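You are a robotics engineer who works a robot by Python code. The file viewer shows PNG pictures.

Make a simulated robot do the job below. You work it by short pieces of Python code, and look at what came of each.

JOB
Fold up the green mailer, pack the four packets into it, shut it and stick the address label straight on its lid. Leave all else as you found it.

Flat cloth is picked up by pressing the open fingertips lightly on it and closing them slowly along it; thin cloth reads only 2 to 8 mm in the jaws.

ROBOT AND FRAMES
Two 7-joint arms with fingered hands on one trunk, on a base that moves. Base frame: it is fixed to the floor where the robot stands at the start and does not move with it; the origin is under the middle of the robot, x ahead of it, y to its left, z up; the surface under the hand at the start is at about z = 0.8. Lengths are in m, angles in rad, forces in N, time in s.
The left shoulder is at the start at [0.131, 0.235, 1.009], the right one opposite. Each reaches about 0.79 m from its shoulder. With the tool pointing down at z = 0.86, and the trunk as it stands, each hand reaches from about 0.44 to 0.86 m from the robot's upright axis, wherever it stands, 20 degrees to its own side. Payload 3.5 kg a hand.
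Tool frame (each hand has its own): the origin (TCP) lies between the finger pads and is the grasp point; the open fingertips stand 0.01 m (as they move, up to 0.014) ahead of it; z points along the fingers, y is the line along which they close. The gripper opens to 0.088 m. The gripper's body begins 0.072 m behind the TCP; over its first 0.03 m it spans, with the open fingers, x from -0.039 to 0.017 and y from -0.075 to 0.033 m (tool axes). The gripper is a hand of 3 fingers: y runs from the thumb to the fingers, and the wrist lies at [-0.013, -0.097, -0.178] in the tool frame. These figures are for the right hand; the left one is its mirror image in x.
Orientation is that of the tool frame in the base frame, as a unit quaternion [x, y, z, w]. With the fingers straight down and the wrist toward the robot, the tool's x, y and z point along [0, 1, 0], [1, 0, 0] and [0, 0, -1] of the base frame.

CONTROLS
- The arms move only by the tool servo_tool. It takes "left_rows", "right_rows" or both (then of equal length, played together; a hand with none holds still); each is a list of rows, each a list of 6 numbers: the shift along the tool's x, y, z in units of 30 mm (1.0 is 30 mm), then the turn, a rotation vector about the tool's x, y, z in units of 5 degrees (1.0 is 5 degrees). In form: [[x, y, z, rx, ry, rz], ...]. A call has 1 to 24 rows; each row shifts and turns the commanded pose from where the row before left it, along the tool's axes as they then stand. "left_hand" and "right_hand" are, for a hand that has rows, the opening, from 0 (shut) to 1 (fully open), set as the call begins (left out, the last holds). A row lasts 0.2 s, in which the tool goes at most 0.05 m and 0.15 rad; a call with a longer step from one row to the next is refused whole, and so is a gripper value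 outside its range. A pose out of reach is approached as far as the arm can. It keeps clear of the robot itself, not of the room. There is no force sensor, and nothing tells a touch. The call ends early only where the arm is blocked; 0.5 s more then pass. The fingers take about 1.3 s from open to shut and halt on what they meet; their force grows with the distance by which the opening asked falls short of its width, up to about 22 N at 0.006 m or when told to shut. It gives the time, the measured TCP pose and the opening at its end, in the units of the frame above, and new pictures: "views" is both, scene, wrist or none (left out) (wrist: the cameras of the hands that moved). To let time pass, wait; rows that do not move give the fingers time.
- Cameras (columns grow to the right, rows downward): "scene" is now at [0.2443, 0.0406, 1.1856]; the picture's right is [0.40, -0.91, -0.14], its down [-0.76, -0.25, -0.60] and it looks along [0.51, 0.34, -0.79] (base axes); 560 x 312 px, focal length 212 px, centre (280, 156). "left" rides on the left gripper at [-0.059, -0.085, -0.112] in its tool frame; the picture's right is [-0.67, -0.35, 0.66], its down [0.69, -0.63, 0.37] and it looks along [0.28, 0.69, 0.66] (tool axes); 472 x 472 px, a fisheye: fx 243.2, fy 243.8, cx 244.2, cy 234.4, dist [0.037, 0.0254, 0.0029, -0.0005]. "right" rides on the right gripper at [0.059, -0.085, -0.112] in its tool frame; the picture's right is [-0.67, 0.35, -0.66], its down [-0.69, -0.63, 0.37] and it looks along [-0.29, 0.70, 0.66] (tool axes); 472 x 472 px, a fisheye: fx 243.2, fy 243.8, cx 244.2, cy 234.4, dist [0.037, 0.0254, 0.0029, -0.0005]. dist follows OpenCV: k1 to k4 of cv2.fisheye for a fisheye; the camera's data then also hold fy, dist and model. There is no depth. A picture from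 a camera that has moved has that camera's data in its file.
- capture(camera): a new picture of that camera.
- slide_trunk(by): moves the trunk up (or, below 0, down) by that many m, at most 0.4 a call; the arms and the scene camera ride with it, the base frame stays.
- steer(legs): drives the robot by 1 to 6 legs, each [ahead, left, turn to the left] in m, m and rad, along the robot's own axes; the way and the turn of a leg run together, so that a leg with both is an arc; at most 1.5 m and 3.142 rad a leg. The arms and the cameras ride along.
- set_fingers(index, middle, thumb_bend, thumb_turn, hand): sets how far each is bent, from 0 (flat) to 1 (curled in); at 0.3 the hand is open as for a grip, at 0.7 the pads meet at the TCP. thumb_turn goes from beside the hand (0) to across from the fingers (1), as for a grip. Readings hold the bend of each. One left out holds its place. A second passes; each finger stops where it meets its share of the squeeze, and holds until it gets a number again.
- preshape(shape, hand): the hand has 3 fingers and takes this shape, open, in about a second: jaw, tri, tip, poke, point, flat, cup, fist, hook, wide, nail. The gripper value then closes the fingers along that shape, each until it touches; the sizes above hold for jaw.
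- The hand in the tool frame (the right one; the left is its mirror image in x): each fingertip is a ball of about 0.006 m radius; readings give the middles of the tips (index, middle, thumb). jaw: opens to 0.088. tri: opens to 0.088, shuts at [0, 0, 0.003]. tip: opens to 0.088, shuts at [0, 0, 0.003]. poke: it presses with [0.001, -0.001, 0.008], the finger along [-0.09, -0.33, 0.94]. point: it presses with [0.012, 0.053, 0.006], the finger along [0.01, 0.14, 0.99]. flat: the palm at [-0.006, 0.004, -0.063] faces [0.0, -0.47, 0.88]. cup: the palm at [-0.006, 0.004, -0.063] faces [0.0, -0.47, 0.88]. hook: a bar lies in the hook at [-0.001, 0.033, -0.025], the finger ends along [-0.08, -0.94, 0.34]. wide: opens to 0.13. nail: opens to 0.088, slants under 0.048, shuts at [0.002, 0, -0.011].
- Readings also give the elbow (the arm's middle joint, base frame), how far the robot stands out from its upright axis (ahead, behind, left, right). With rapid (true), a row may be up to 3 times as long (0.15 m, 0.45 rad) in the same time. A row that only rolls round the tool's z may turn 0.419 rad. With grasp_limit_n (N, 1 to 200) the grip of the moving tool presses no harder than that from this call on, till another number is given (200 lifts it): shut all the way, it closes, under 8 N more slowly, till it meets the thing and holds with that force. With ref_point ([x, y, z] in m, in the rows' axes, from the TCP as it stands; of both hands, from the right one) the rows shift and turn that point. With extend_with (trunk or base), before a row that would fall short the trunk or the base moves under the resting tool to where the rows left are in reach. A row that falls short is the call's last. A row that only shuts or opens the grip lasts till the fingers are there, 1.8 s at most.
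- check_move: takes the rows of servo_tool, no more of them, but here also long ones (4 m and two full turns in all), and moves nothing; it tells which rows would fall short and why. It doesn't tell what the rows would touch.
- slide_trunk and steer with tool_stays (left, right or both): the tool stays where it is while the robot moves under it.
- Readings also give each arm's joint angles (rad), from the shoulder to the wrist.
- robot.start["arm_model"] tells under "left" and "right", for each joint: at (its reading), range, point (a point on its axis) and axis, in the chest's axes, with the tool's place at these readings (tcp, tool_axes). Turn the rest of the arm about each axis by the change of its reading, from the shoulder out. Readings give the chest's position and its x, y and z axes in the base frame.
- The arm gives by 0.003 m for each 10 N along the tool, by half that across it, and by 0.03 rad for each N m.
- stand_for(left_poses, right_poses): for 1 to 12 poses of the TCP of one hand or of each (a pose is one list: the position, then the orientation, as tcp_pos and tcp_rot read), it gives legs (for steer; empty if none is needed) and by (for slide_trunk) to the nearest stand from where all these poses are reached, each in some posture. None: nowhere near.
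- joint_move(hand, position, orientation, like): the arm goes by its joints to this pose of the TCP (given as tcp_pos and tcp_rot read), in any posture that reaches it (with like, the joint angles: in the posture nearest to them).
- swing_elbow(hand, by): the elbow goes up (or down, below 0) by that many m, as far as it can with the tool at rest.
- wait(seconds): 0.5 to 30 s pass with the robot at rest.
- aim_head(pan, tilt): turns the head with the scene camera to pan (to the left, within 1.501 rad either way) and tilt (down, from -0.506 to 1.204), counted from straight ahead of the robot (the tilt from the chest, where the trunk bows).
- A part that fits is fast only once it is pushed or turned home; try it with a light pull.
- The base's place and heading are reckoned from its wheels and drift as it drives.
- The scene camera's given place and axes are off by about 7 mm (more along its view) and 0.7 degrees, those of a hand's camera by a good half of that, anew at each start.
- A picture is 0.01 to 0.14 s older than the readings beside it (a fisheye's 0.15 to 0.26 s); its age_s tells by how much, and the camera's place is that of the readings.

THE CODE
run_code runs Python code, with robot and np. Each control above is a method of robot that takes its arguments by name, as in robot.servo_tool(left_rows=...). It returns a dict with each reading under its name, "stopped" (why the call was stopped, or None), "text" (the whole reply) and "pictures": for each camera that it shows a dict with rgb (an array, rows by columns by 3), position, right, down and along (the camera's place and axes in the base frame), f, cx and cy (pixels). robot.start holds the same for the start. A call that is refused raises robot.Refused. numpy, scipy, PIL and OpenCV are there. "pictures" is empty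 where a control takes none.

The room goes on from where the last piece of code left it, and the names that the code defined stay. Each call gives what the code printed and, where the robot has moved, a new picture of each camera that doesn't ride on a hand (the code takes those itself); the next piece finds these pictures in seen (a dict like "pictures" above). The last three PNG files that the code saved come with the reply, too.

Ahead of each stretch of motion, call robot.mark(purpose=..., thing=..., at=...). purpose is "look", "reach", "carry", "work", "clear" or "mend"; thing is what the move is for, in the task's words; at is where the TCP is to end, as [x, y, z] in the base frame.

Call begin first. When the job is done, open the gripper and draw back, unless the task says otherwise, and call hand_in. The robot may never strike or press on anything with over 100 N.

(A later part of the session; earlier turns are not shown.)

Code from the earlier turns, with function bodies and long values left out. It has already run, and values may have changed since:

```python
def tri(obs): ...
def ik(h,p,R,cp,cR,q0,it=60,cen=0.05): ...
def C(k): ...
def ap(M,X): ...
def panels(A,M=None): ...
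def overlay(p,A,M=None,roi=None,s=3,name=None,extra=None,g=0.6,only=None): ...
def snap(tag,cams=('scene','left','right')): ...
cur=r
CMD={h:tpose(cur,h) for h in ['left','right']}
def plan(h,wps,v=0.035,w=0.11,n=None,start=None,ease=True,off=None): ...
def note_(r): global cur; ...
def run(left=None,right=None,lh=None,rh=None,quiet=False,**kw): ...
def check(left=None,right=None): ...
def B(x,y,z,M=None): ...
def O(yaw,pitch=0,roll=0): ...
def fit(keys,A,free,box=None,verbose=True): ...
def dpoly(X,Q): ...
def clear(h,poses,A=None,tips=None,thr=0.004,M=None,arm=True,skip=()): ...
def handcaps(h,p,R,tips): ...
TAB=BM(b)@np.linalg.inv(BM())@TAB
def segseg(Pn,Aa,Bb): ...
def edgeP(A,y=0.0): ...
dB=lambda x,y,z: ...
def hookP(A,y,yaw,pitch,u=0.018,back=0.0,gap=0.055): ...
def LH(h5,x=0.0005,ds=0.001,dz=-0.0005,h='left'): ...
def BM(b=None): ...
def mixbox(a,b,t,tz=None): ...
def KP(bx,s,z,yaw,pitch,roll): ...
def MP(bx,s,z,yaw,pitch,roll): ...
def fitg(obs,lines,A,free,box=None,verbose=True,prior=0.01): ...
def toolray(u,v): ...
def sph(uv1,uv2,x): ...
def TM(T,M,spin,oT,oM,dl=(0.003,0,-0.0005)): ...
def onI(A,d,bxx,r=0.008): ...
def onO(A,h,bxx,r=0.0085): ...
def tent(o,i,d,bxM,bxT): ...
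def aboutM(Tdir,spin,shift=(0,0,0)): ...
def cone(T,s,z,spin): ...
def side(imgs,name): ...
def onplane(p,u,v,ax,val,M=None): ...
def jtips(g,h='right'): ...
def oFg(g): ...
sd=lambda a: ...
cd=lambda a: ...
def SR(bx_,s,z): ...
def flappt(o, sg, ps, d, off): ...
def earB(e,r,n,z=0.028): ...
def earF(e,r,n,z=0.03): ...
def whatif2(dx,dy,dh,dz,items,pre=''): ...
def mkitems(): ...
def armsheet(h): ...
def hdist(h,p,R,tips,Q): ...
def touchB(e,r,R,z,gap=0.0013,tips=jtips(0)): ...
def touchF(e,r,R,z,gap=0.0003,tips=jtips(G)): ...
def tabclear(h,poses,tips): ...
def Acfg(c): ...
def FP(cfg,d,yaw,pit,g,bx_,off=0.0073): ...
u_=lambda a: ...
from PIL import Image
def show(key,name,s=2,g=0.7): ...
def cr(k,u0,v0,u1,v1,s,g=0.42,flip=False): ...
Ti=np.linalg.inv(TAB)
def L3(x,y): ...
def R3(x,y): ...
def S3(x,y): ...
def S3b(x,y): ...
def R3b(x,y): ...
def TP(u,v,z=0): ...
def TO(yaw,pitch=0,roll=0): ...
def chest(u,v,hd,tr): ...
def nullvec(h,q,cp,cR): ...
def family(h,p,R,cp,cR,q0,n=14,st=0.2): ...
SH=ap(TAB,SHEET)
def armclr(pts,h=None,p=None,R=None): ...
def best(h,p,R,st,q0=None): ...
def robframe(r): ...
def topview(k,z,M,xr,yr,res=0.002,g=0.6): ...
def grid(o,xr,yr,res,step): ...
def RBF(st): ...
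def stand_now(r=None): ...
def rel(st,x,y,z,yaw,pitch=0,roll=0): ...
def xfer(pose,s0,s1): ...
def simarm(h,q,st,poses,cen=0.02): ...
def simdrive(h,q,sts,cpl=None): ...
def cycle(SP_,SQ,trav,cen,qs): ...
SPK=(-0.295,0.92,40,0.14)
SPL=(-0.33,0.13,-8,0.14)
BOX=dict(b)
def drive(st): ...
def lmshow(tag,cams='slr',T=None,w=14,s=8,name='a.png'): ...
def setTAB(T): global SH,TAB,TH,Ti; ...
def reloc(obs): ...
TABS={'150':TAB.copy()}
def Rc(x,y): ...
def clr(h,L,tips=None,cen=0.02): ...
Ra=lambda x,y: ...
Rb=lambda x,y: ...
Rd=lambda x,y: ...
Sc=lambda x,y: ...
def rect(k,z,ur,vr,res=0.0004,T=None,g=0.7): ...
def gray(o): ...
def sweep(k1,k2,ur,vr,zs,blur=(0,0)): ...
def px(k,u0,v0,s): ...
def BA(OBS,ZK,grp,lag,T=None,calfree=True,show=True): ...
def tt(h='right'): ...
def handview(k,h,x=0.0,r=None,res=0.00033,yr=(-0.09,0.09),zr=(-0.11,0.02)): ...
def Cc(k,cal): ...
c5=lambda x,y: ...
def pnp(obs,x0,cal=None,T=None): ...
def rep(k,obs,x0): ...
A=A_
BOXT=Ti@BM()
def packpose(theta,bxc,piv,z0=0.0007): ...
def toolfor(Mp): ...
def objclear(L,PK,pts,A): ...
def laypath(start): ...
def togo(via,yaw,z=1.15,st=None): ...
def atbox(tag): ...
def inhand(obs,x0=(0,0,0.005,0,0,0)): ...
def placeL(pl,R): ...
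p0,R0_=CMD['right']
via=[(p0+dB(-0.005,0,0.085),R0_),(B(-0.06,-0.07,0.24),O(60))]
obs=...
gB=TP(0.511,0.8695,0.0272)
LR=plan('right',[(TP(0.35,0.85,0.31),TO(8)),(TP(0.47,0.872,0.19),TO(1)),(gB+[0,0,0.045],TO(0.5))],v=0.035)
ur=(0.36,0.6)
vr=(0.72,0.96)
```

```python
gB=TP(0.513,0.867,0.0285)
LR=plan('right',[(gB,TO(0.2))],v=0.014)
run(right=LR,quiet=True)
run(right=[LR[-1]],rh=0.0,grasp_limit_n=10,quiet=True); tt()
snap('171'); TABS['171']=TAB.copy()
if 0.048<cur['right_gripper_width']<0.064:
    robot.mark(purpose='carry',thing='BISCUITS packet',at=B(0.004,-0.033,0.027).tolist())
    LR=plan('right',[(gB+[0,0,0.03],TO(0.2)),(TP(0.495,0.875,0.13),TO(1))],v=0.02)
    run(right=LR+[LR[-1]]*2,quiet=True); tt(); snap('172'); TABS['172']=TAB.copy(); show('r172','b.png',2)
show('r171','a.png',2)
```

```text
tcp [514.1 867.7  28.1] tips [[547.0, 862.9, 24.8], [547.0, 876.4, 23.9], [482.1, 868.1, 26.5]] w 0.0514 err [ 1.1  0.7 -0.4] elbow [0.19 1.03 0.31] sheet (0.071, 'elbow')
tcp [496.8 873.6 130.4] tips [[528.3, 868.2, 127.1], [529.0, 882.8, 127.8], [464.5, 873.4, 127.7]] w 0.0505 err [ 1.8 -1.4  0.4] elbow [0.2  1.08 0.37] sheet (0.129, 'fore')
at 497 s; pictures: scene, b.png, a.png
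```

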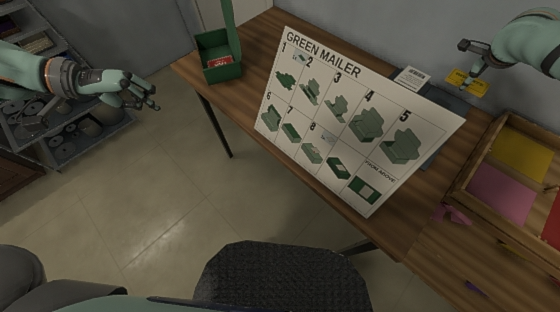

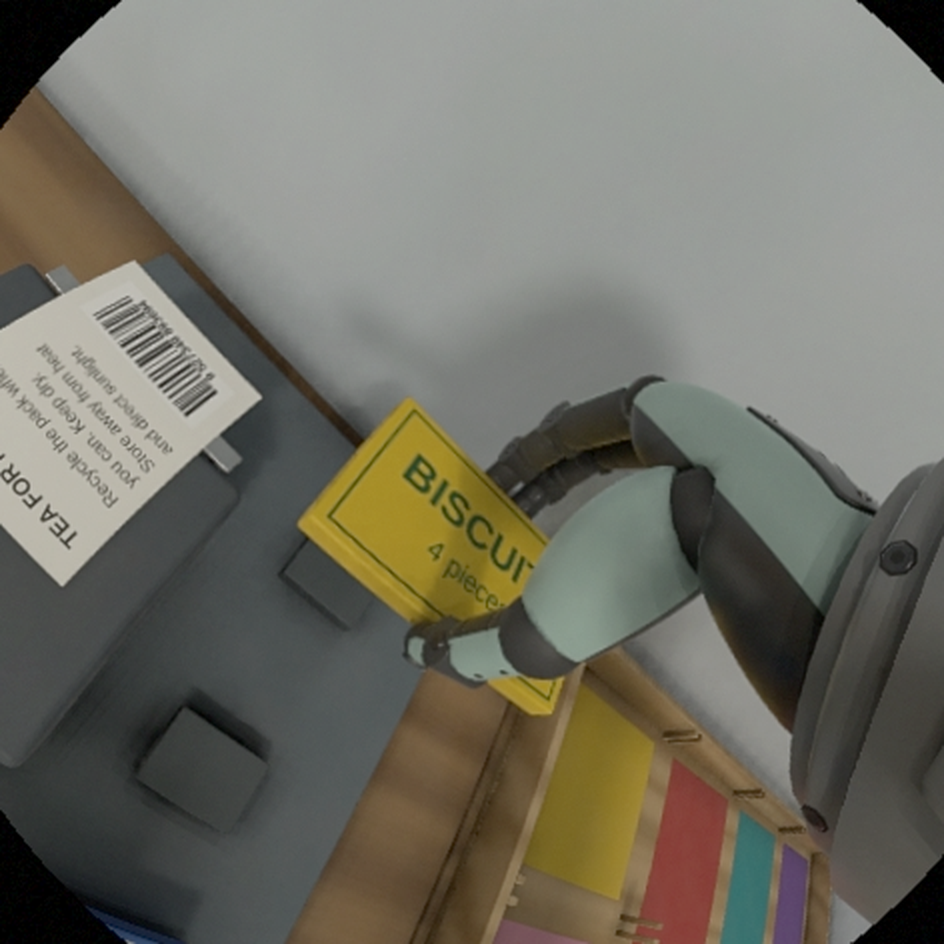

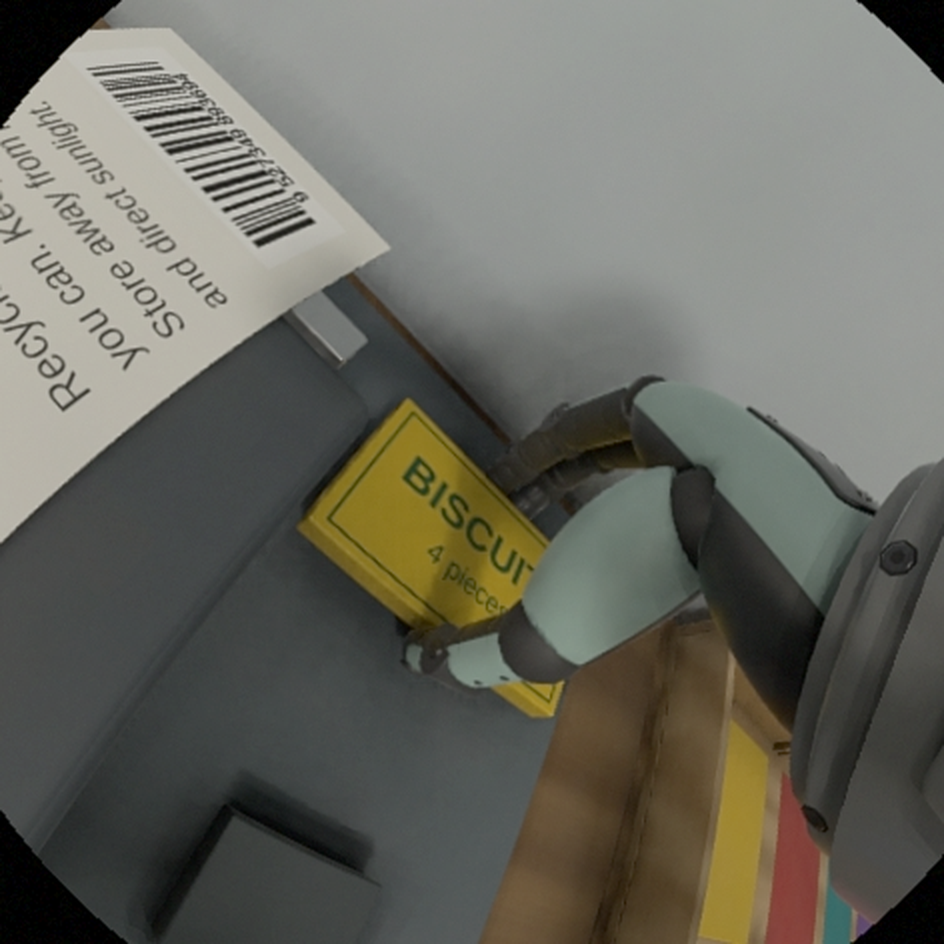

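```python
if togo([(TP(0.44,0.868,0.245),TO(5)),(TP(0.34,0.84,0.335),TO(25))],15,st=SPL)>0.07:
    drive(SPL); atbox('173'); tt(); overlay(C('r173'),A,s=2,name='a.png')
    pl=B(0.003,-0.0335,0.0295); LR=placeL(pl,O(90)); clear('right',LR,A,thr=0.02); clr('right',LR)
```

```text
right 14 margin 0.39 err 0.0000 {'sheet': (0.073, 'tip2', 12), 'wall': (0.052, 'f1', 0), 'shelf': (0.125, 'fore', 6), 'block': (0.078, 'tip2', 0)} elbow [0.17 1.15 0.48] [ 1.73  1.45 -1.11  2.12  1.96 -1.54  1.34]
tcp [175.3 784.6 352.5] tips [[189.9, 756.3, 349.3], [202.0, 764.5, 349.9], [155.6, 810.3, 349.8]] w 0.0505 err [-0.8 -0.3  2.5] elbow [0.16 1.16 0.49] sheet (0.076, 'tip0')
((0.096, [-0.34, 0.84, 34.04, 0.14]), [-0.4, 0.526, 15.355, 0.142])
leg [ 0.192  0.786 -0.815] dt 4.4 stand [-0.327  0.143 -6.324  0.143]
pred 0.3708 0.4371 -15.0
{'x': 0.379, 'y': 0.435, 'h': -14.1} sens [3.6  2.89 6.06]
tcp [ 99.6 385.  351.7] tips [[130.9, 375.6, 348.4], [133.6, 390.5, 347.6], [69.0, 388.0, 349.4]] w 0.051 err [ 1.1 -1.2 -0.6] elbow [-0.18  0.63  0.49] sheet (0.119, 'tip1')
right n 19 joint margin 0.31 ikerr 0.0000 {'flap/wr': (np.float64(15.8), 15), 'lid/wr': (np.float64(14.3), 18), 'wR/wr': (np.float64(14.4), 18), 'base/tip1': (np.float64(19.3), 18), 'wR/fore': (np.float64(20.0), 18)}
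right 19 margin 0.31 err 0.0000 {'sheet': (0.071, 'elbow', 18), 'wall': (0.424, 'f1', 14), 'shelf': (0.336, 'palm', 0), 'block': (0.402, 'elbow', 18)} elbow [-0.05  0.5   0.25] [ 1.14  0.6  -1.2   1.62  1.44 -0.97  0.21]
at 505 s; pictures: scene, a.png
```

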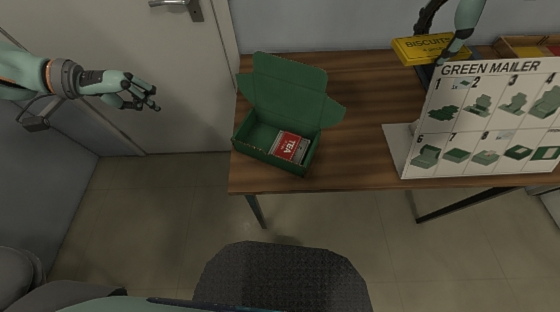

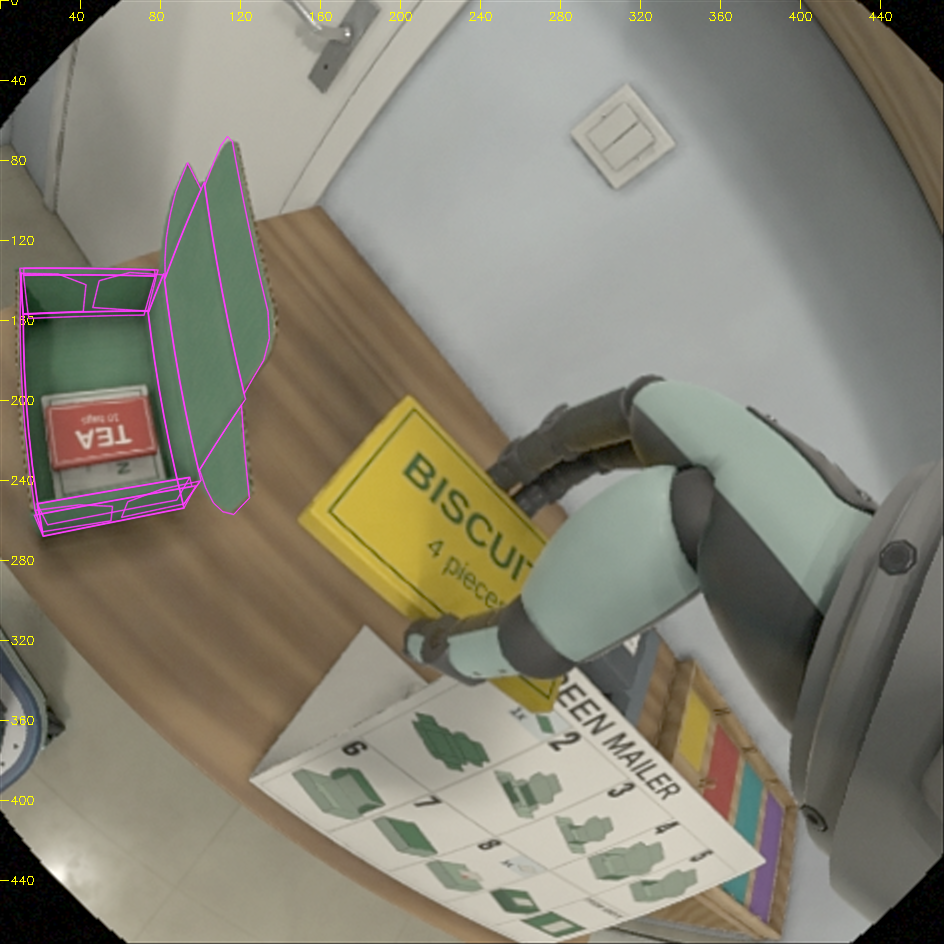

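```python
pl=B(0.003,-0.0345,0.029); LR=placeL(pl,O(90))
run(right=LR)
robot.mark(purpose='clear',thing='BISCUITS packet',at=(pl+[0,0,0.1]).tolist())
run(right=[LR[-1]],rh=0.8); snap('174'); TABS['174']=TAB.copy(); show('r174','a.png',2)
```

```text
right tcp(box) [  4.4 -33.4  29. ] err mm [ 1.4  1.1 -0. ] deg [-0.2 -0.   0.1] w 0.0499 bend [0.46, 0.45, 0.5, 1.0] 
   tips(box) [[-0.9, -1.1, 25.6], [14.2, -0.4, 24.9], [4.6, -64.3, 27.2]]
right tcp(box) [  4.5 -33.6  28.5] err mm [ 1.5  0.9 -0.5] deg [-0.3 -0.  -0.2] w 0.0699 bend [0.38, 0.38, 0.39, 0.99] 
   tips(box) [[-1.1, 8.0, 24.4], [15.1, 7.2, 24.4], [4.4, -75.1, 25.9]]
at 511 s; pictures: scene, a.png
```

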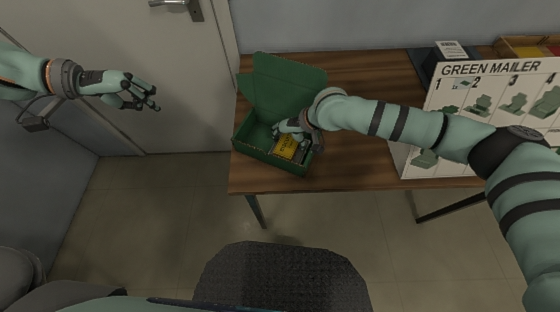

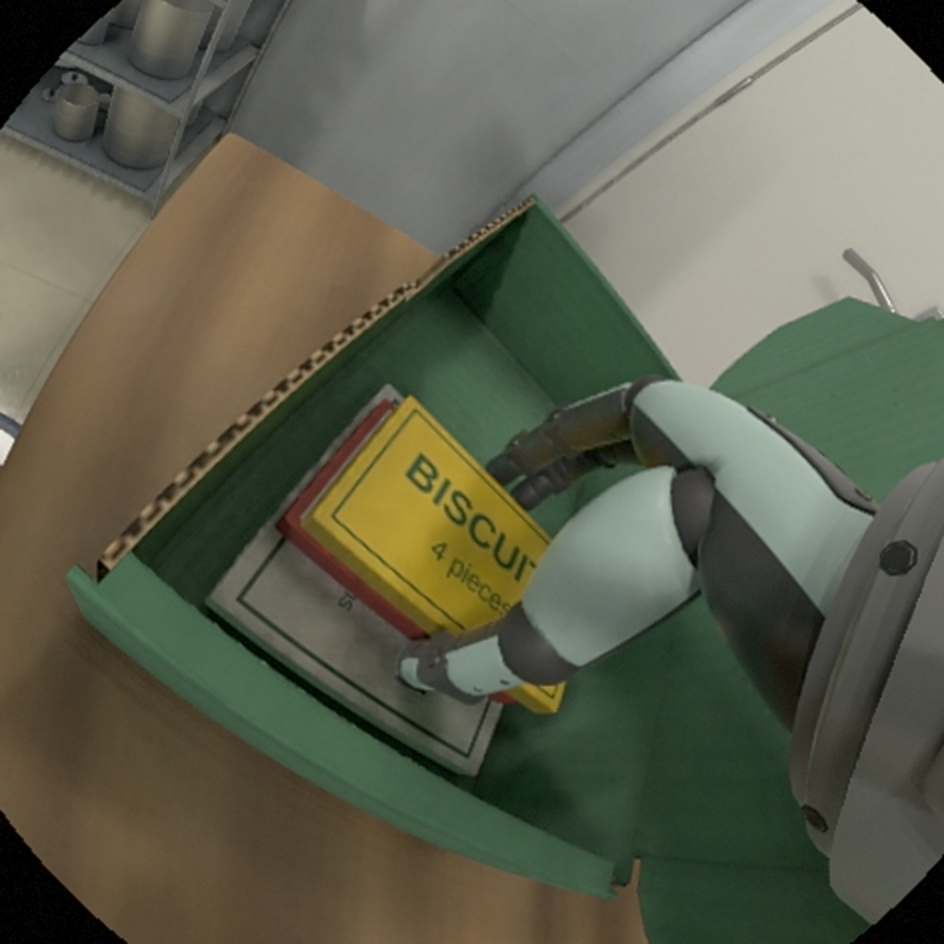

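```python
for n,o in {'gussetL base':[('r151',173.8,156.6),('r153',206.7,118),('r159',155,181)],'gussetR base':[('r151',26,298),('r153',8,274),('r159',39,298)]}.items():
    T=TABS['150']; X,e=tri([(C(k),u,v) for k,u,v in o]); print(n,(ap(np.linalg.inv(T),X)*[1000,-1000,1000]).round(),[x.tolist() for x in e],(onplane(C(o[-1][0]),*o[-1][1:],2,0.004,T)*1000).round())
print((onplane(C('r151'),0,259,1,-0.812,TABS['150'])*1000).round(),(onplane(C('r159'),0,237,1,-0.812,TABS['150'])*1000).round())
GUS=np.array([(0.03,-0.812,0),(0.212,-0.812,0),(0.165,-0.812,0.24)])
def simfull(st,q,L,tips):
    cp_,cR_=chest(*st); best={}; mm=9; me=0
    for i,(p,R) in enumerate(L):
        q,e,m,pts=ik('right',p,R,cp_,cR_,q,it=14,cen=0.02); mm=min(mm,m); me=max(me,e)
        for a,b_,r_,n in [(pts[2],pts[3],0.06,'upper'),(pts[3],pts[4],0.055,'elbow'),(pts[4],pts[5],0.048,'fore'),(pts[5],pts[6],0.045,'wr')]+handcaps('right',p,R,tips):
            X=np.linspace(a,b_,8); T=ap(Ti,X)
            for k,d in {'sheet':dpoly(X,SH).min()-r_,'gus':dpoly(T,GUS).min()-r_,'table':T[:,2].min()-r_,'wall':0.595-T[:,0].max()-r_,'cab':np.linalg.norm(np.maximum(np.c_[0.22-T[:,0],T[:,1]+1.02,T[:,2]-0.05],0),axis=1).min()-r_,'block':np.linalg.norm(np.maximum(np.maximum(np.array([0.364,-0.812,0])-T,T-np.array([0.49,-0.693,0.085])),0),axis=1).min()-r_}.items():
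                if d<best.get(k,(9,))[0]: best[k]=(round(float(d),3),n,i)
    print('margin %.2f err %.4f'%(mm,me),best,q.round(2)); return q
gS=TP(0.3045,0.862,0.027); qtrav=np.array([2.0,1.33,-1.42,2.14,2.,-1.87,2.19])
print(ap(Ti,gS+TO(8,0,25)@[-0.013,-0.097,-0.178]))
for yaw,roll in [(8,15),(8,25),(8,32),(15,20)]:
    RS=TO(yaw,0,roll)
    L=plan('right',[(TP(0.34,0.87,0.30),TO(yaw,0,roll*0.6)),(TP(0.37,0.885,0.17),RS),(TP(0.315,0.868,0.065),RS),(gS,RS)],start=rel(SPK,0.46,-0.2,1.145,-20))
    print(yaw,roll,end=' '); simfull(SPK,qtrav,L,jtips(0.85,'right'))
```

```text
gussetL base [205. 561.   1.] [[1.9, -2.0], [-1.4, 0.5], [-0.5, 1.3]] [ 205. -561.    4.]
gussetR base [211. 815.  -3.] [[-0.5, -2.2], [-1.3, 1.6], [0.9, 0.7]] [ 211. -816.    4.]
[ 188. -812.   44.] [ 169. -812.  116.]
[ 0.22055318 -0.96166109  0.18282875]
8 15 margin 0.37 err 0.0000 {'sheet': (0.022, 'fore', 13), 'gus': (0.03, 'cam', 15), 'table': (0.016, 'tip1', 15), 'wall': (0.168, 'f1', 9), 'cab': (0.1, 'wr', 15), 'block': (0.036, 'tip0', 15)} [ 0.95  1.41 -1.3   1.98  0.78 -1.05  2.24]
8 25 margin 0.37 err 0.0000 {'sheet': (0.048, 'fore', 13), 'gus': (0.049, 'cam', 15), 'table': (0.014, 'tip1', 15), 'wall': (0.167, 'f1', 9), 'cab': (0.079, 'wr', 15), 'block': (0.036, 'tip0', 15)} [ 0.8   1.44 -1.2   1.97  0.59 -0.84  2.31]
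8 32 margin 0.37 err 0.0000 {'sheet': (0.062, 'cam', 12), 'gus': (0.063, 'cam', 15), 'table': (0.013, 'tip1', 15), 'wall': (0.167, 'f1', 9), 'cab': (0.063, 'wr', 15), 'block': (0.036, 'tip0', 15)} [ 0.65  1.44 -1.06  1.95  0.45 -0.69  2.36]
15 20 margin 0.37 err 0.0000 {'sheet': (0.049, 'fore', 13), 'gus': (0.048, 'cam', 15), 'table': (0.015, 'tip1', 15), 'wall': (0.166, 'f1', 9), 'cab': (0.086, 'wr', 15), 'block': (0.033, 'tip0', 15)} [ 0.87  1.45 -1.25  1.95  0.69 -0.79  2.1 ]
at 511 s; pictures: none, as the robot has not moved
```

```python
robot.mark(purpose='reach',thing='SUGAR packet',at=gS.tolist())
p0,R0_=CMD['right']
via=[(p0+dB(-0.005,0,0.08),R0_),(B(-0.06,-0.07,0.24),O(60))]
if togo(via,-20,z=1.145,st=SPK)>0.07:
    drive(SPK); note_(robot.wait(seconds=0.5)); snap('175'); tt(); lmshow('175')
```

```text
right 17 margin 0.23 err 0.0000 {'sheet': (0.075, 'elbow', 0), 'wall': (0.423, 'f1', 0), 'shelf': (0.338, 'palm', 16), 'block': (0.403, 'elbow', 0)} elbow [-0.15  0.6   0.53] [ 2.09  1.33 -1.52  2.15  2.01 -1.83  2.19]
tcp [ 98.9 386.  344.7] tips [[138.4, 399.9, 340.7], [132.0, 414.2, 340.6], [61.9, 367.0, 342.1]] w 0.0703 err [ 1.5 -1.2 -0.3] elbow [-0.14  0.6   0.52] sheet (0.1, 'tip1')
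((0.086, [-0.34, 0.81, 32.94, 0.14]), [-0.397, 0.53, 16.453, 0.142])
leg [-0.191 -0.789  0.822] dt 4.8 stand [-0.294  0.923 38.456  0.143]
tcp [187.9 790.8 345.1] tips [[225.4, 771.9, 341.3], [231.2, 786.5, 341.2], [148.6, 804.3, 342.3]] w 0.0703 err [ 0.5 -1.4 -0.5] elbow [0.17 1.12 0.52] sheet (0.074, 'tip2')
at 520 s; pictures: scene, a.png
```

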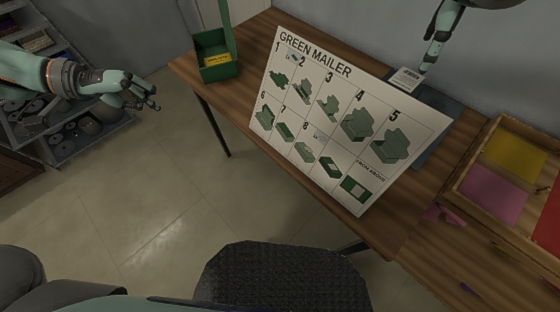

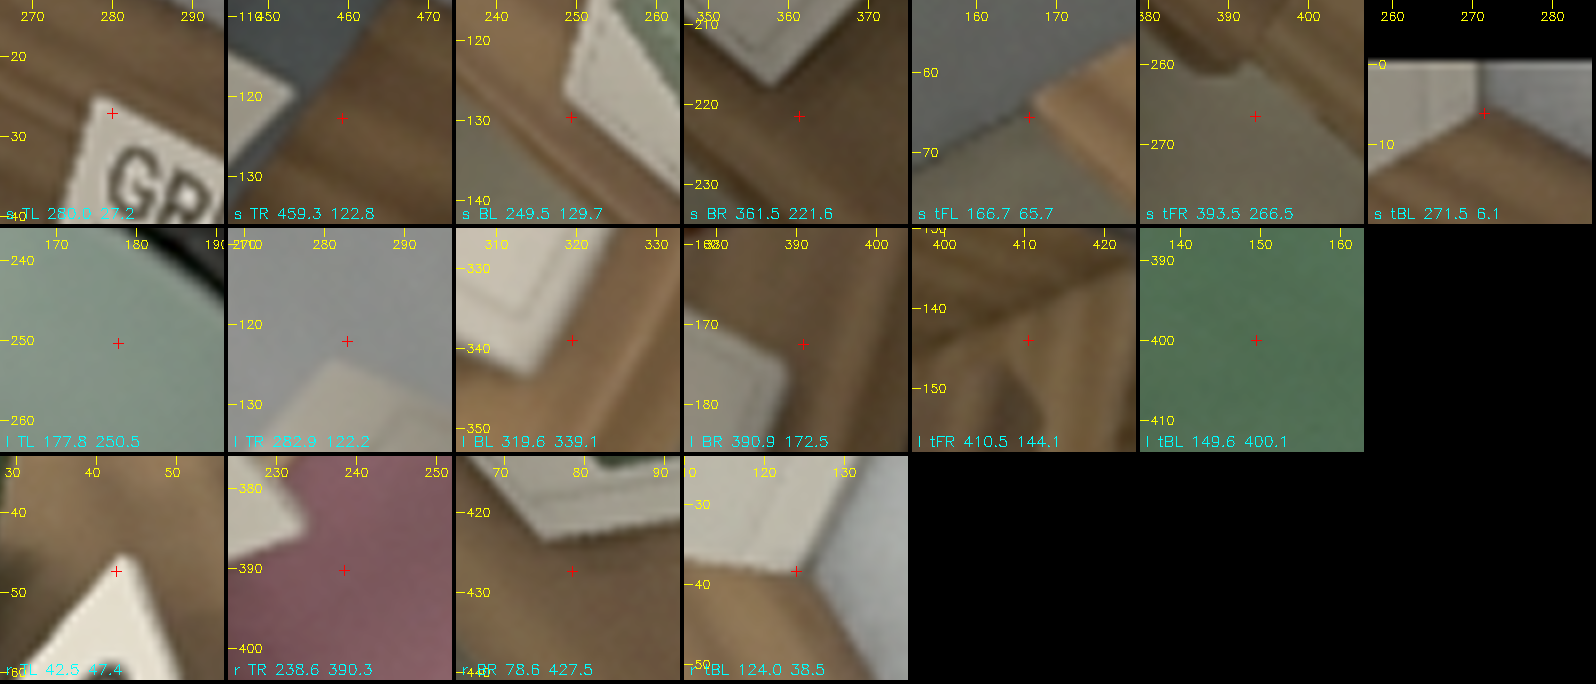

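```python
obs=[('s175','TL',277.7,24.8),('s175','TR',453.7,119.5),('s175','BL',248.3,127),('s175','BR',357.8,218),('s175','tFL',166.7,63.5),('l175','TR',280.7,124),('l175','BL',314.3,343.7),('l175','BR',389,175.5),('r175','TL',43.7,45),('r175','TR',234.2,385),('r175','BR',75,423.8),('r175','tBL',125,38.7)]
setTAB(reloc(obs)); TABS['175']=TAB.copy(); print(np.round(stand_now(),3))
gS=TP(0.3045,0.862,0.028); RS=TO(10,0,24)
L1=plan('right',[(TP(0.34,0.87,0.30),TO(10,0,14)),(TP(0.365,0.885,0.17),RS),(TP(0.325,0.872,0.08),RS)],v=0.033)
L2=plan('right',[(TP(0.306,0.864,0.05),RS),(gS,RS)],start=L1[-1],v=0.013)
simfull(stand_now(),np.array(cur['right_joint angles']),L1+L2,jtips(0.85,'right')); clr('right',L1+L2)
run(right=L1+[L1[-1]]*2,rh=0.86,quiet=True); tt(); print(cur['right_joint angles'])
snap('176'); TABS['176']=TAB.copy(); show('r176','a.png',2)
ur=(0.24,0.44); vr=(0.76,0.96)
Image.fromarray(grid(rect('r176',0.030,ur,vr,0.0003,g=0.6),ur,(-vr[1],-vr[0]),0.0003,0.02)).save('b.png')
clr('right',L2)
```

```text
drift [ 0.0075  0.0099 -0.475 ] res [[0.8, 0.3], [0.6, 0.5], [-0.0, 0.4], [0.5, 0.8], [0.4, 0.2], [0.7, -0.0], [1.1, -0.1], [1.0, -0.4], [0.4, -1.7], [-0.3, -0.7], [-0.4, -0.9], [0.4, -0.7]]
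[-0.294  0.936 38.931  0.143]
margin 0.38 err 0.0000 {'sheet': (0.046, 'fore', 16), 'gus': (0.049, 'cam', 20), 'table': (0.015, 'tip1', 20), 'wall': (0.171, 'f1', 9), 'cab': (0.081, 'wr', 20), 'block': (0.035, 'tip0', 19)} [ 0.73  1.34 -1.04  1.92  0.7  -0.9   2.13]
right 21 margin 0.38 err 0.0000 {'sheet': (0.046, 'fore', 16), 'wall': (0.172, 'f1', 9), 'shelf': (0.165, 'fore', 4), 'block': (0.035, 'tip0', 20)} elbow [0.17 1.22 0.3 ] [ 0.7   1.31 -1.03  1.9   0.69 -0.9   2.12]
tcp [324.6 869.9  82.3] tips [[366.3, 856.4, 81.1], [368.5, 869.8, 74.4], [281.0, 876.3, 79.0]] w 0.0779 err [-0.4 -2.1  2.3] elbow [0.18 1.21 0.38] sheet (0.051, 'fore')
[1.1, 1.496, -1.431, 1.958, 0.766, -0.775, 2.203]
right 7 margin 0.56 err 0.0000 {'sheet': (0.046, 'fore', 2), 'wall': (0.216, 'f1', 0), 'shelf': (0.277, 'upper', 0), 'block': (0.034, 'tip0', 6)} elbow [0.17 1.21 0.31] [ 0.77  1.33 -1.13  1.9   0.67 -0.87  2.17]
at 523 s; pictures: scene, a.png, b.png
```

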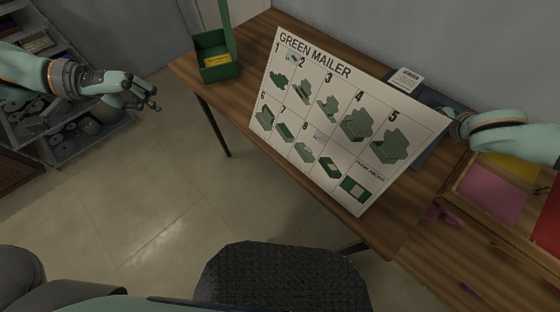

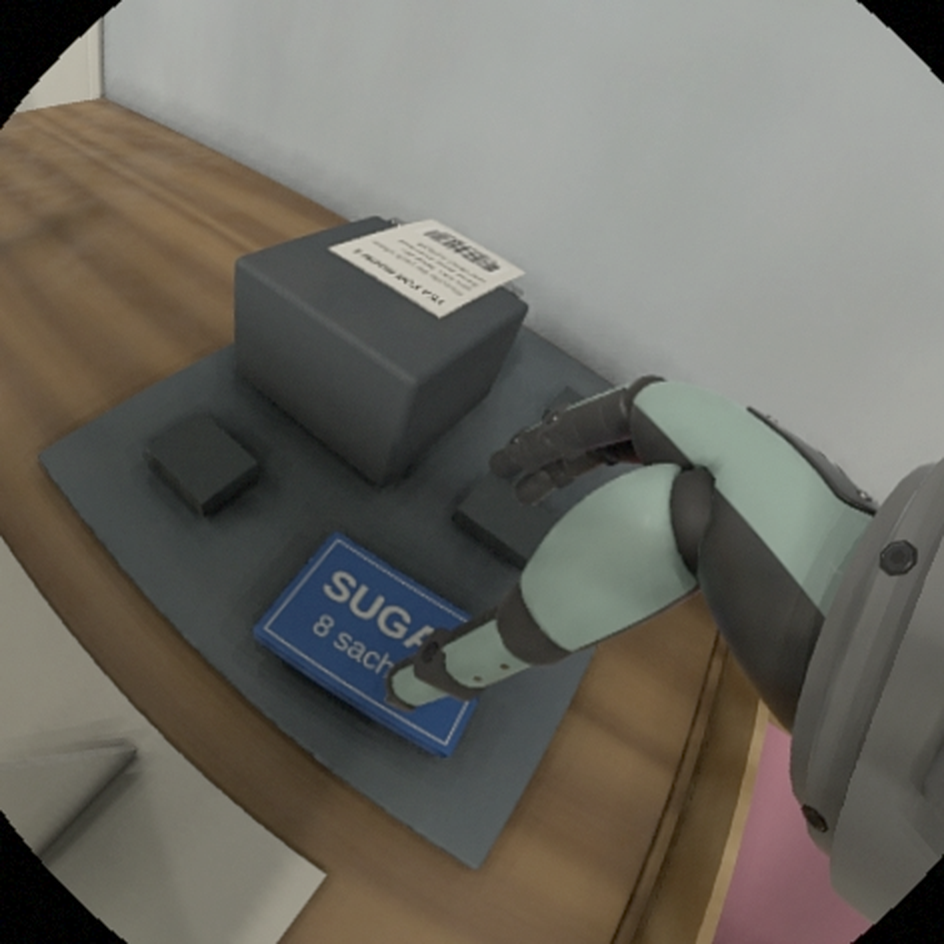

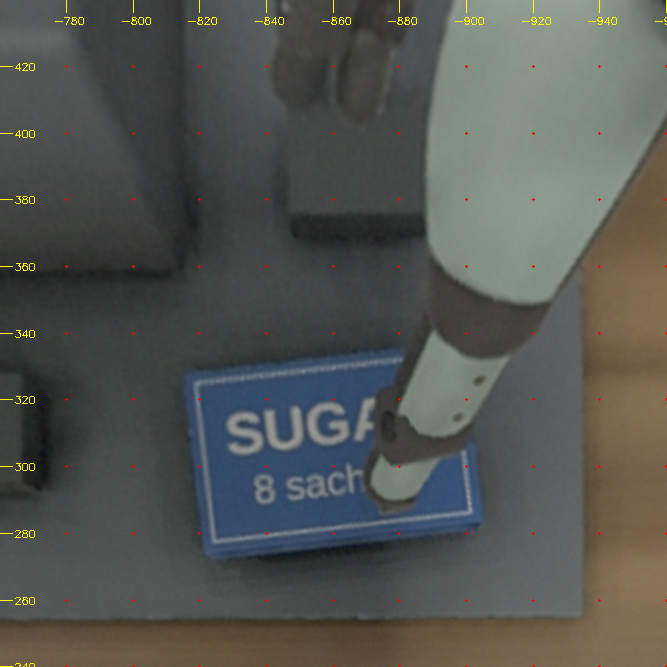

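```python
gS=TP(0.306,0.861,0.0282)
L2=plan('right',[(TP(0.3075,0.863,0.05),TO(9,0,24)),(gS,TO(8.5,0,24))],v=0.013)
run(right=L2,quiet=True); tt()
run(right=[L2[-1]],rh=0.0,grasp_limit_n=10,quiet=True); tt()
snap('177'); TABS['177']=TAB.copy(); show('r177','a.png',2)
if 0.046<cur['right_gripper_width']<0.064:
    robot.mark(purpose='carry',thing='SUGAR packet',at=B(0.004,-0.033,0.037).tolist())
    LR=plan('right',[(gS+[0,0,0.025],TO(8.5,0,24)),(TP(0.335,0.878,0.10),TO(9,0,24))],v=0.018)
    run(right=LR+[LR[-1]],quiet=True); tt(); snap('178'); TABS['178']=TAB.copy(); show('r178','b.png',2)
```

```text
tcp [306.6 861.2  28.9] tips [[348.6, 848.8, 27.6], [350.4, 862.3, 21.0], [262.8, 866.4, 25.6]] w 0.0778 err [0.6 0.2 0.7] elbow [0.19 1.2  0.35] sheet (0.048, 'fore')
tcp [306.6 861.1  28.9] tips [[330.9, 851.4, 28.1], [333.0, 863.4, 22.7], [267.9, 865.3, 26.2]] w 0.0542 err [0.6 0.1 0.7] elbow [0.19 1.2  0.35] sheet (0.047, 'fore')
tcp [334.8 875.8 100.9] tips [[358.9, 866.0, 99.8], [360.7, 879.5, 93.8], [296.4, 880.4, 98.0]] w 0.0514 err [-0.2 -2.2  0.9] elbow [0.17 1.22 0.4 ] sheet (0.057, 'fore')
at 529 s; pictures: scene, a.png, b.png
```

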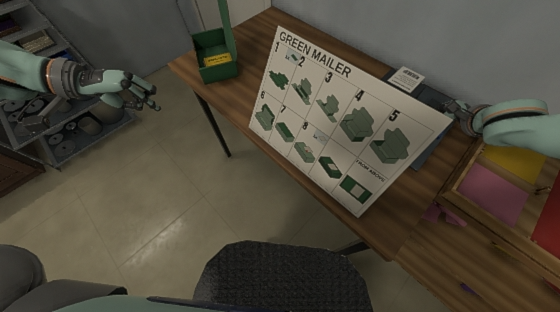

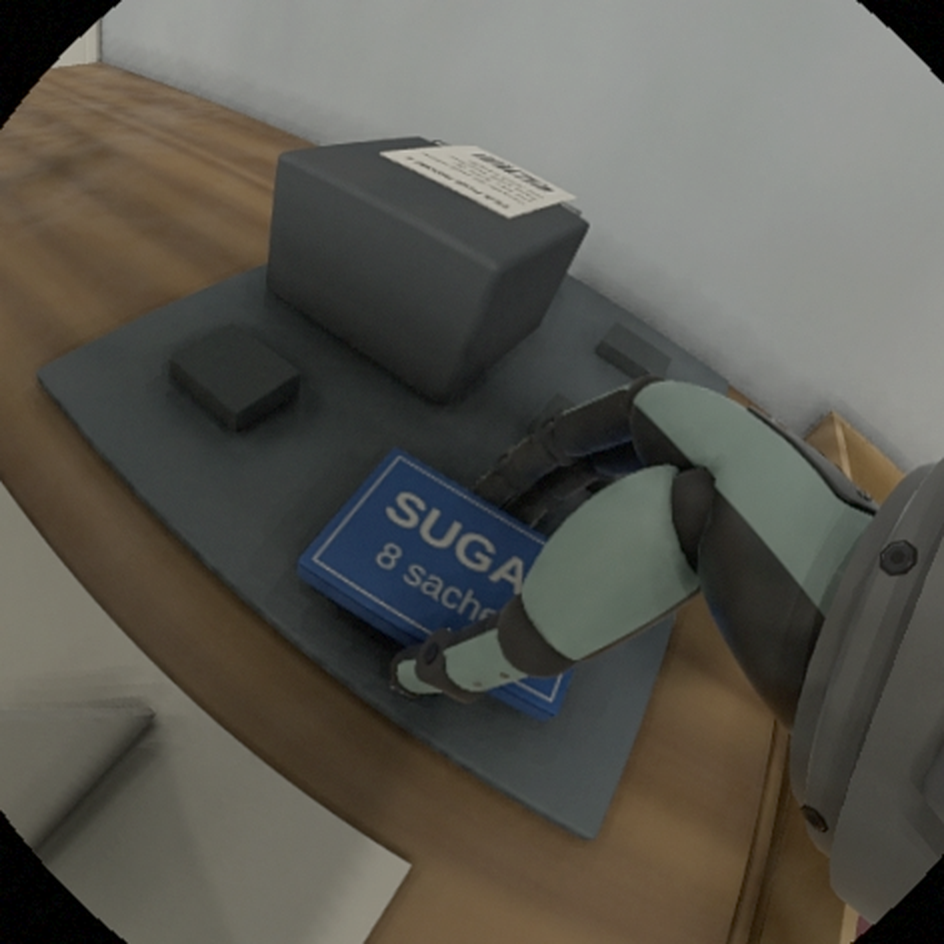

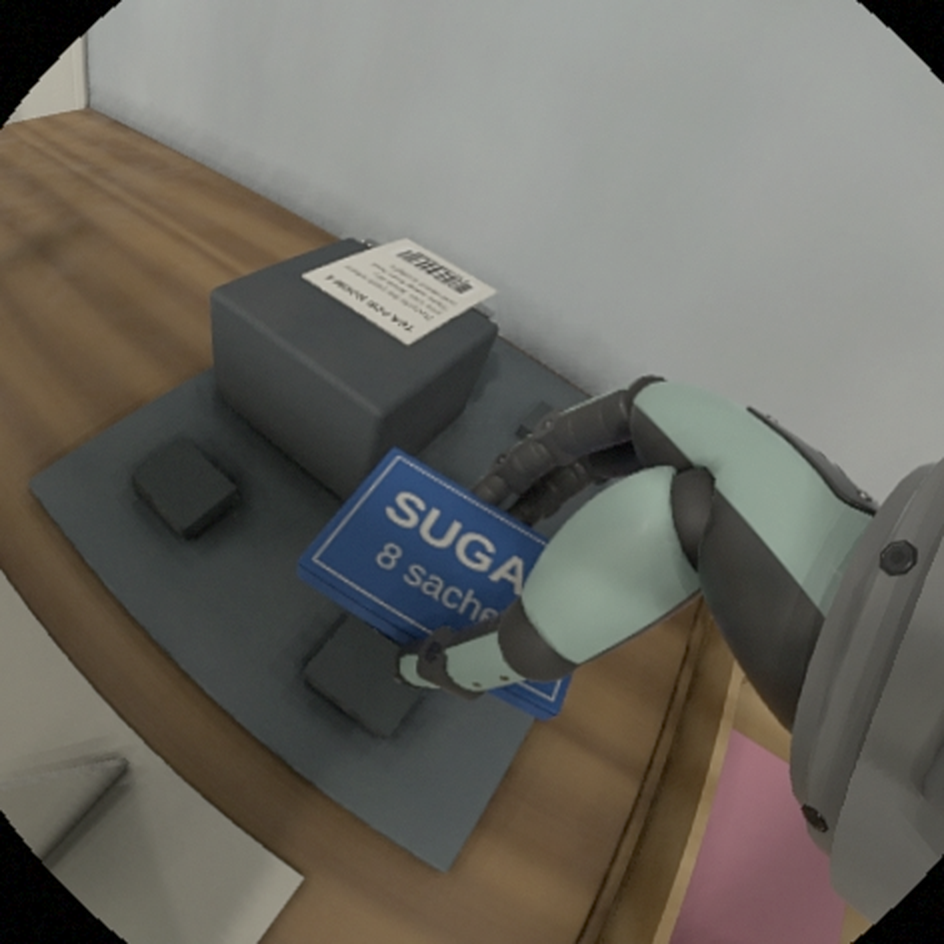

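```python
SCL=(-0.295,-0.06,-25,0.14)
SN=stand_now(); tp=rel(SN,0.47,-0.17,1.15,-8,0,22)
LR=plan('right',[(TP(0.365,0.885,0.19),TO(10,0,24)),(TP(0.34,0.86,0.325),TO(18,0,23)),tp],v=0.036,w=0.12)
clr('right',LR); q=simfull(SN,np.array(cur['right_joint angles']),LR,cur['right_fingertips']); print(simdrive('right',q,[SN,SCL]))
Mb=TAB@BOXT; BOX.update(x=Mb[0,3],y=Mb[1,3],h=np.degrees(np.arctan2(Mb[1,0],Mb[0,0])))
pl=B(0.003,-0.034,0.0415); Rp=O(1,0,21)
L=plan('right',[(pl+dB(-0.03,-0.03,0.2),Rp),(pl+dB(-0.004,0,0.08),Rp),(pl,Rp)],start=xfer(tp,SN,SCL)); print(simarm('right',q,SCL,L)[1]); clear('right',L,A,arm=False,thr=0.02)
```

```text
right 14 margin 0.33 err 0.0000 {'sheet': (0.063, 'cam', 0), 'wall': (0.179, 'f1', 3), 'shelf': (0.143, 'fore', 7), 'block': (0.057, 'tip0', 0)} elbow [0.18 1.17 0.47] [ 1.71  1.47 -1.15  2.19  1.81 -1.38  1.89]
margin 0.32 err 0.0000 {'sheet': (0.063, 'cam', 0), 'gus': (0.098, 'cam', 0), 'table': (0.099, 'tip1', 0), 'wall': (0.179, 'f1', 3), 'cab': (0.141, 'tip1', 0), 'block': (0.057, 'tip0', 0)} [ 1.74  1.48 -1.14  2.19  1.83 -1.39  1.89]
((0.104, [-0.34, 0.84, 32.54, 0.14]), [-0.437, 0.438, 6.966, 0.142])
clr 0.193 margin 0.25 err 0.0000 elbow [-0.17  0.41  0.25] q [ 1.1   0.76 -1.26  1.93  0.83 -1.27  2.05]
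right n 12 joint margin 9.00 ikerr 0.0000 {'lid/f1': (np.float64(18.6), 11), 'B/f1': (np.float64(18.6), 11)}
at 529 s; pictures: none, as the robot has not moved
```

```python
run(right=LR,quiet=True); tt()
c=simdrive('right',np.array(cur['right_joint angles']),[stand_now(),SCL]); print(c)
if c[0][0]>0.07:
    drive(SCL); atbox('179'); tt(); overlay(C('r179'),A,s=2,name='a.png'); print(cur['left_elbow'])
    pl=B(0.003,-0.034,0.0415); Rp=O(1,0,21)
    L1=plan('right',[(pl+dB(-0.03,-0.03,0.2),Rp),(pl+dB(-0.004,0,0.08),Rp),(pl+dB(0,0,0.025),Rp)],v=0.036)
    LR=L1+plan('right',[(pl,Rp)],start=L1[-1],v=0.011,ease=False); clear('right',LR,A,thr=0.02); clr('right',LR)
```

```text
tcp [178.  771.9 350.2] tips [[196.2, 754.0, 349.7], [203.5, 765.3, 344.0], [144.1, 790.5, 347.1]] w 0.0503 err [-0.7 -0.7  0.2] elbow [0.17 1.17 0.49] sheet (0.074, 'tip1')
((0.096, [-0.34, 0.84, 32.54, 0.14]), [-0.437, 0.438, 6.966, 0.142])
leg [ 0.126  1.042 -1.116] dt 5.3 stand [ -0.294  -0.073 -23.178   0.142]
pred 0.3834 0.4448 -14.5
{'x': 0.3914, 'y': 0.4546, 'h': -12.1} sens [3.31 2.68 5.55]
tcp [ 53.2 273.7 351.4] tips [[78.1, 282.1, 350.7], [69.9, 294.0, 345.2], [22.6, 252.3, 349.1]] w 0.0504 err [-0.8 -0.6  0.3] elbow [-0.31  0.44  0.49] sheet (0.212, 'f1')
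[0.1223, 1.0593, 1.2505]
right n 14 joint margin 0.28 ikerr 0.0000 {'lid/f1': (np.float64(18.4), 13), 'B/f1': (np.float64(18.4), 13)}
right 14 margin 0.28 err 0.0000 {'sheet': (0.21, 'elbow', 13), 'wall': (0.424, 'f0', 9), 'shelf': (0.383, 'palm', 0), 'block': (0.516, 'palm', 13)} elbow [-0.19  0.4   0.25] [ 1.07  0.78 -1.25  1.88  0.83 -1.18  1.96]
at 538 s; pictures: scene, a.png
```

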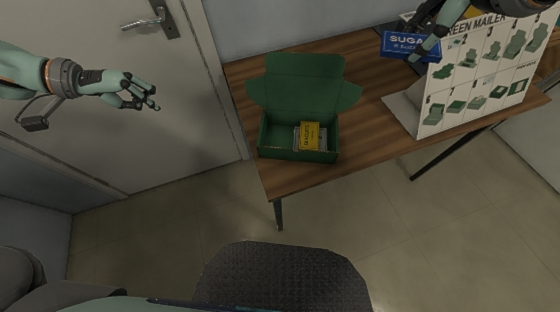

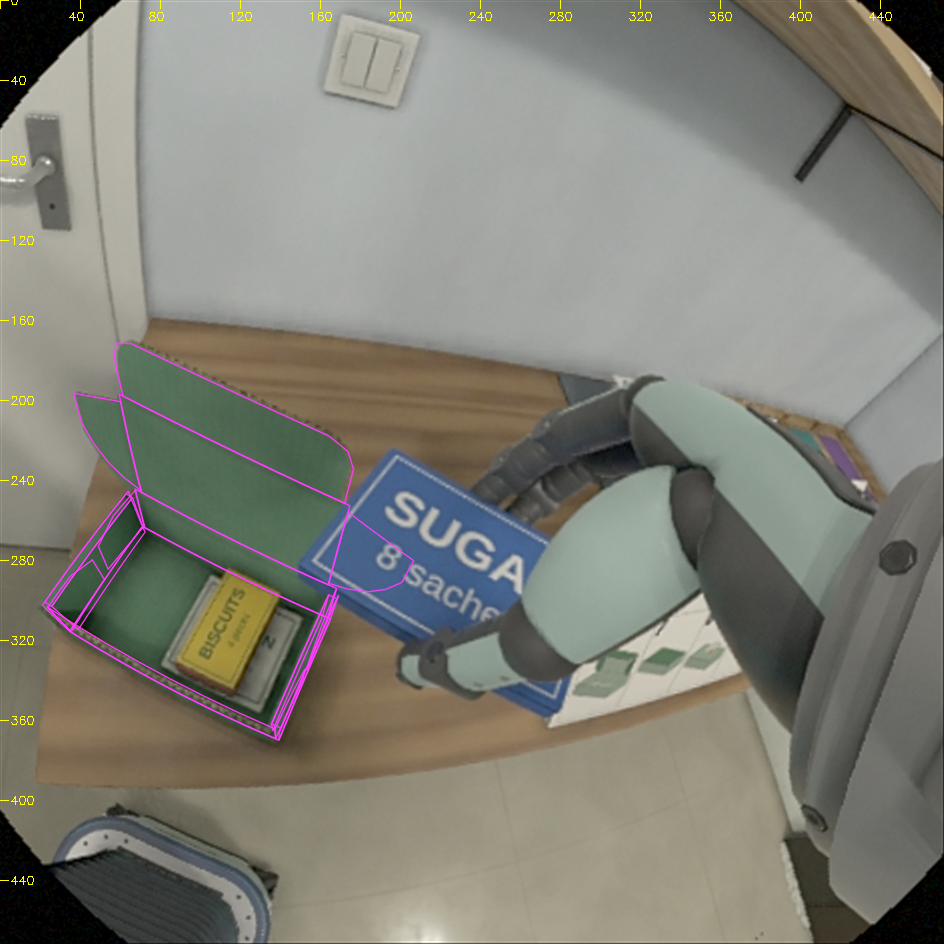

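```python
print(cur['right_fingertips'])
pl=B(0.009,-0.033,0.0415)
L1=plan('right',[(pl+dB(-0.035,-0.03,0.2),Rp),(pl+dB(-0.006,0,0.08),Rp),(pl+dB(0,0,0.025),Rp)],v=0.036)
LR=L1+plan('right',[(pl,Rp)],start=L1[-1],v=0.011,ease=False)
run(right=LR)
robot.mark(purpose='clear',thing='SUGAR packet',at=(pl+[0,0,0.1]).tolist())
run(right=[LR[-1]]*2,rh=0.76); snap('180'); TABS['180']=TAB.copy(); show('r180','a.png',2)
```

```text
[[0.0064, 0.0253, 0.0034], [-0.0091, 0.0253, 0.003], [-0.0005, -0.0373, 0.0022]]
right tcp(box) [  8.4 -32.   42.7] err mm [-0.6  1.   1.2] deg [ 0.2 -0.4 -0. ] w 0.0503 bend [0.53, 0.54, 0.43, 1.0] 
   tips(box) [[33.5, -24.4, 42.0], [32.2, -38.1, 36.6], [-28.9, -32.3, 40.2]]
right tcp(box) [  8.2 -31.7  42.6] err mm [-0.8  1.3  1.1] deg [ 0.2 -0.6  0. ] w 0.0696 bend [0.4, 0.34, 0.4, 0.98] 
   tips(box) [[47.4, -24.8, 42.4], [54.7, -37.9, 37.1], [-32.0, -30.9, 39.3]]
at 543 s; pictures: scene, a.png
```

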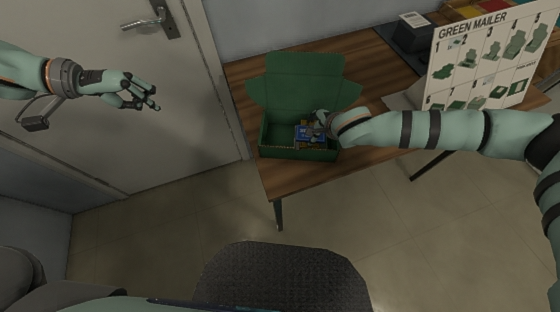

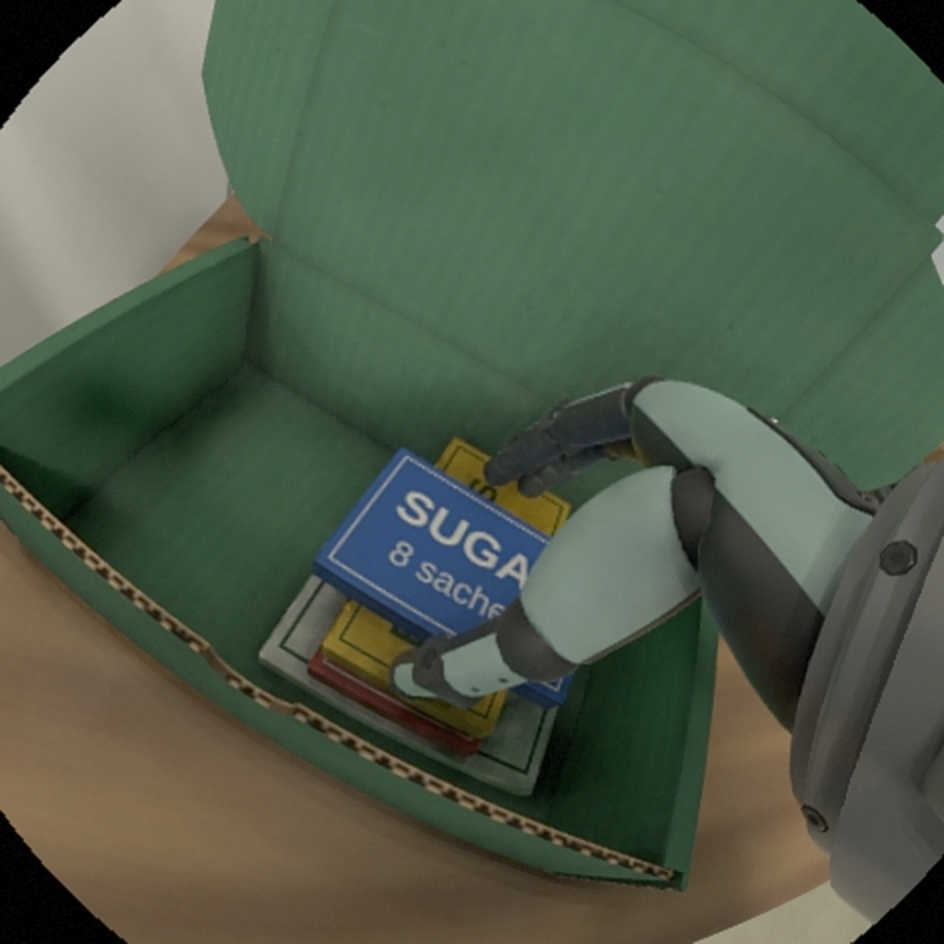

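```python
b,A_=fit(['s179','l179','r179','s180','l180'],A,['x','y','h','B','lid','flap','wL','wR'],box=BOX)
overlay(C('r180'),A_,M=BM(b),s=2.5,name='a.png'); overlay(C('l180'),A_,M=BM(b),roi=(180,160,420,380),s=4.5,name='b.png')
F_,G_=panels(A_,BM(b))
ims=[grid(topview(k,0.0013,F_['lid'],(-0.02,0.2),(-0.17,0.17),0.0005),(-0.02,0.2),(-0.17,0.17),0.0005,0.02) for k in ['r180','s179','l179','r179']]
Image.fromarray(np.vstack([np.hstack(ims[:2]),np.hstack(ims[2:])])).save('c.png')
```

```text
{'x': 0.3942, 'y': 0.4531, 'h': -12.1, 'B': 89.8, 'lid': -6.0, 'flap': 10.5, 'wL': 2.4, 'wR': -5.8} sens [3.51 2.99 6.2  8.69 6.22 2.18 1.01 0.91]
at 543 s; pictures: a.png, b.png, c.png
```

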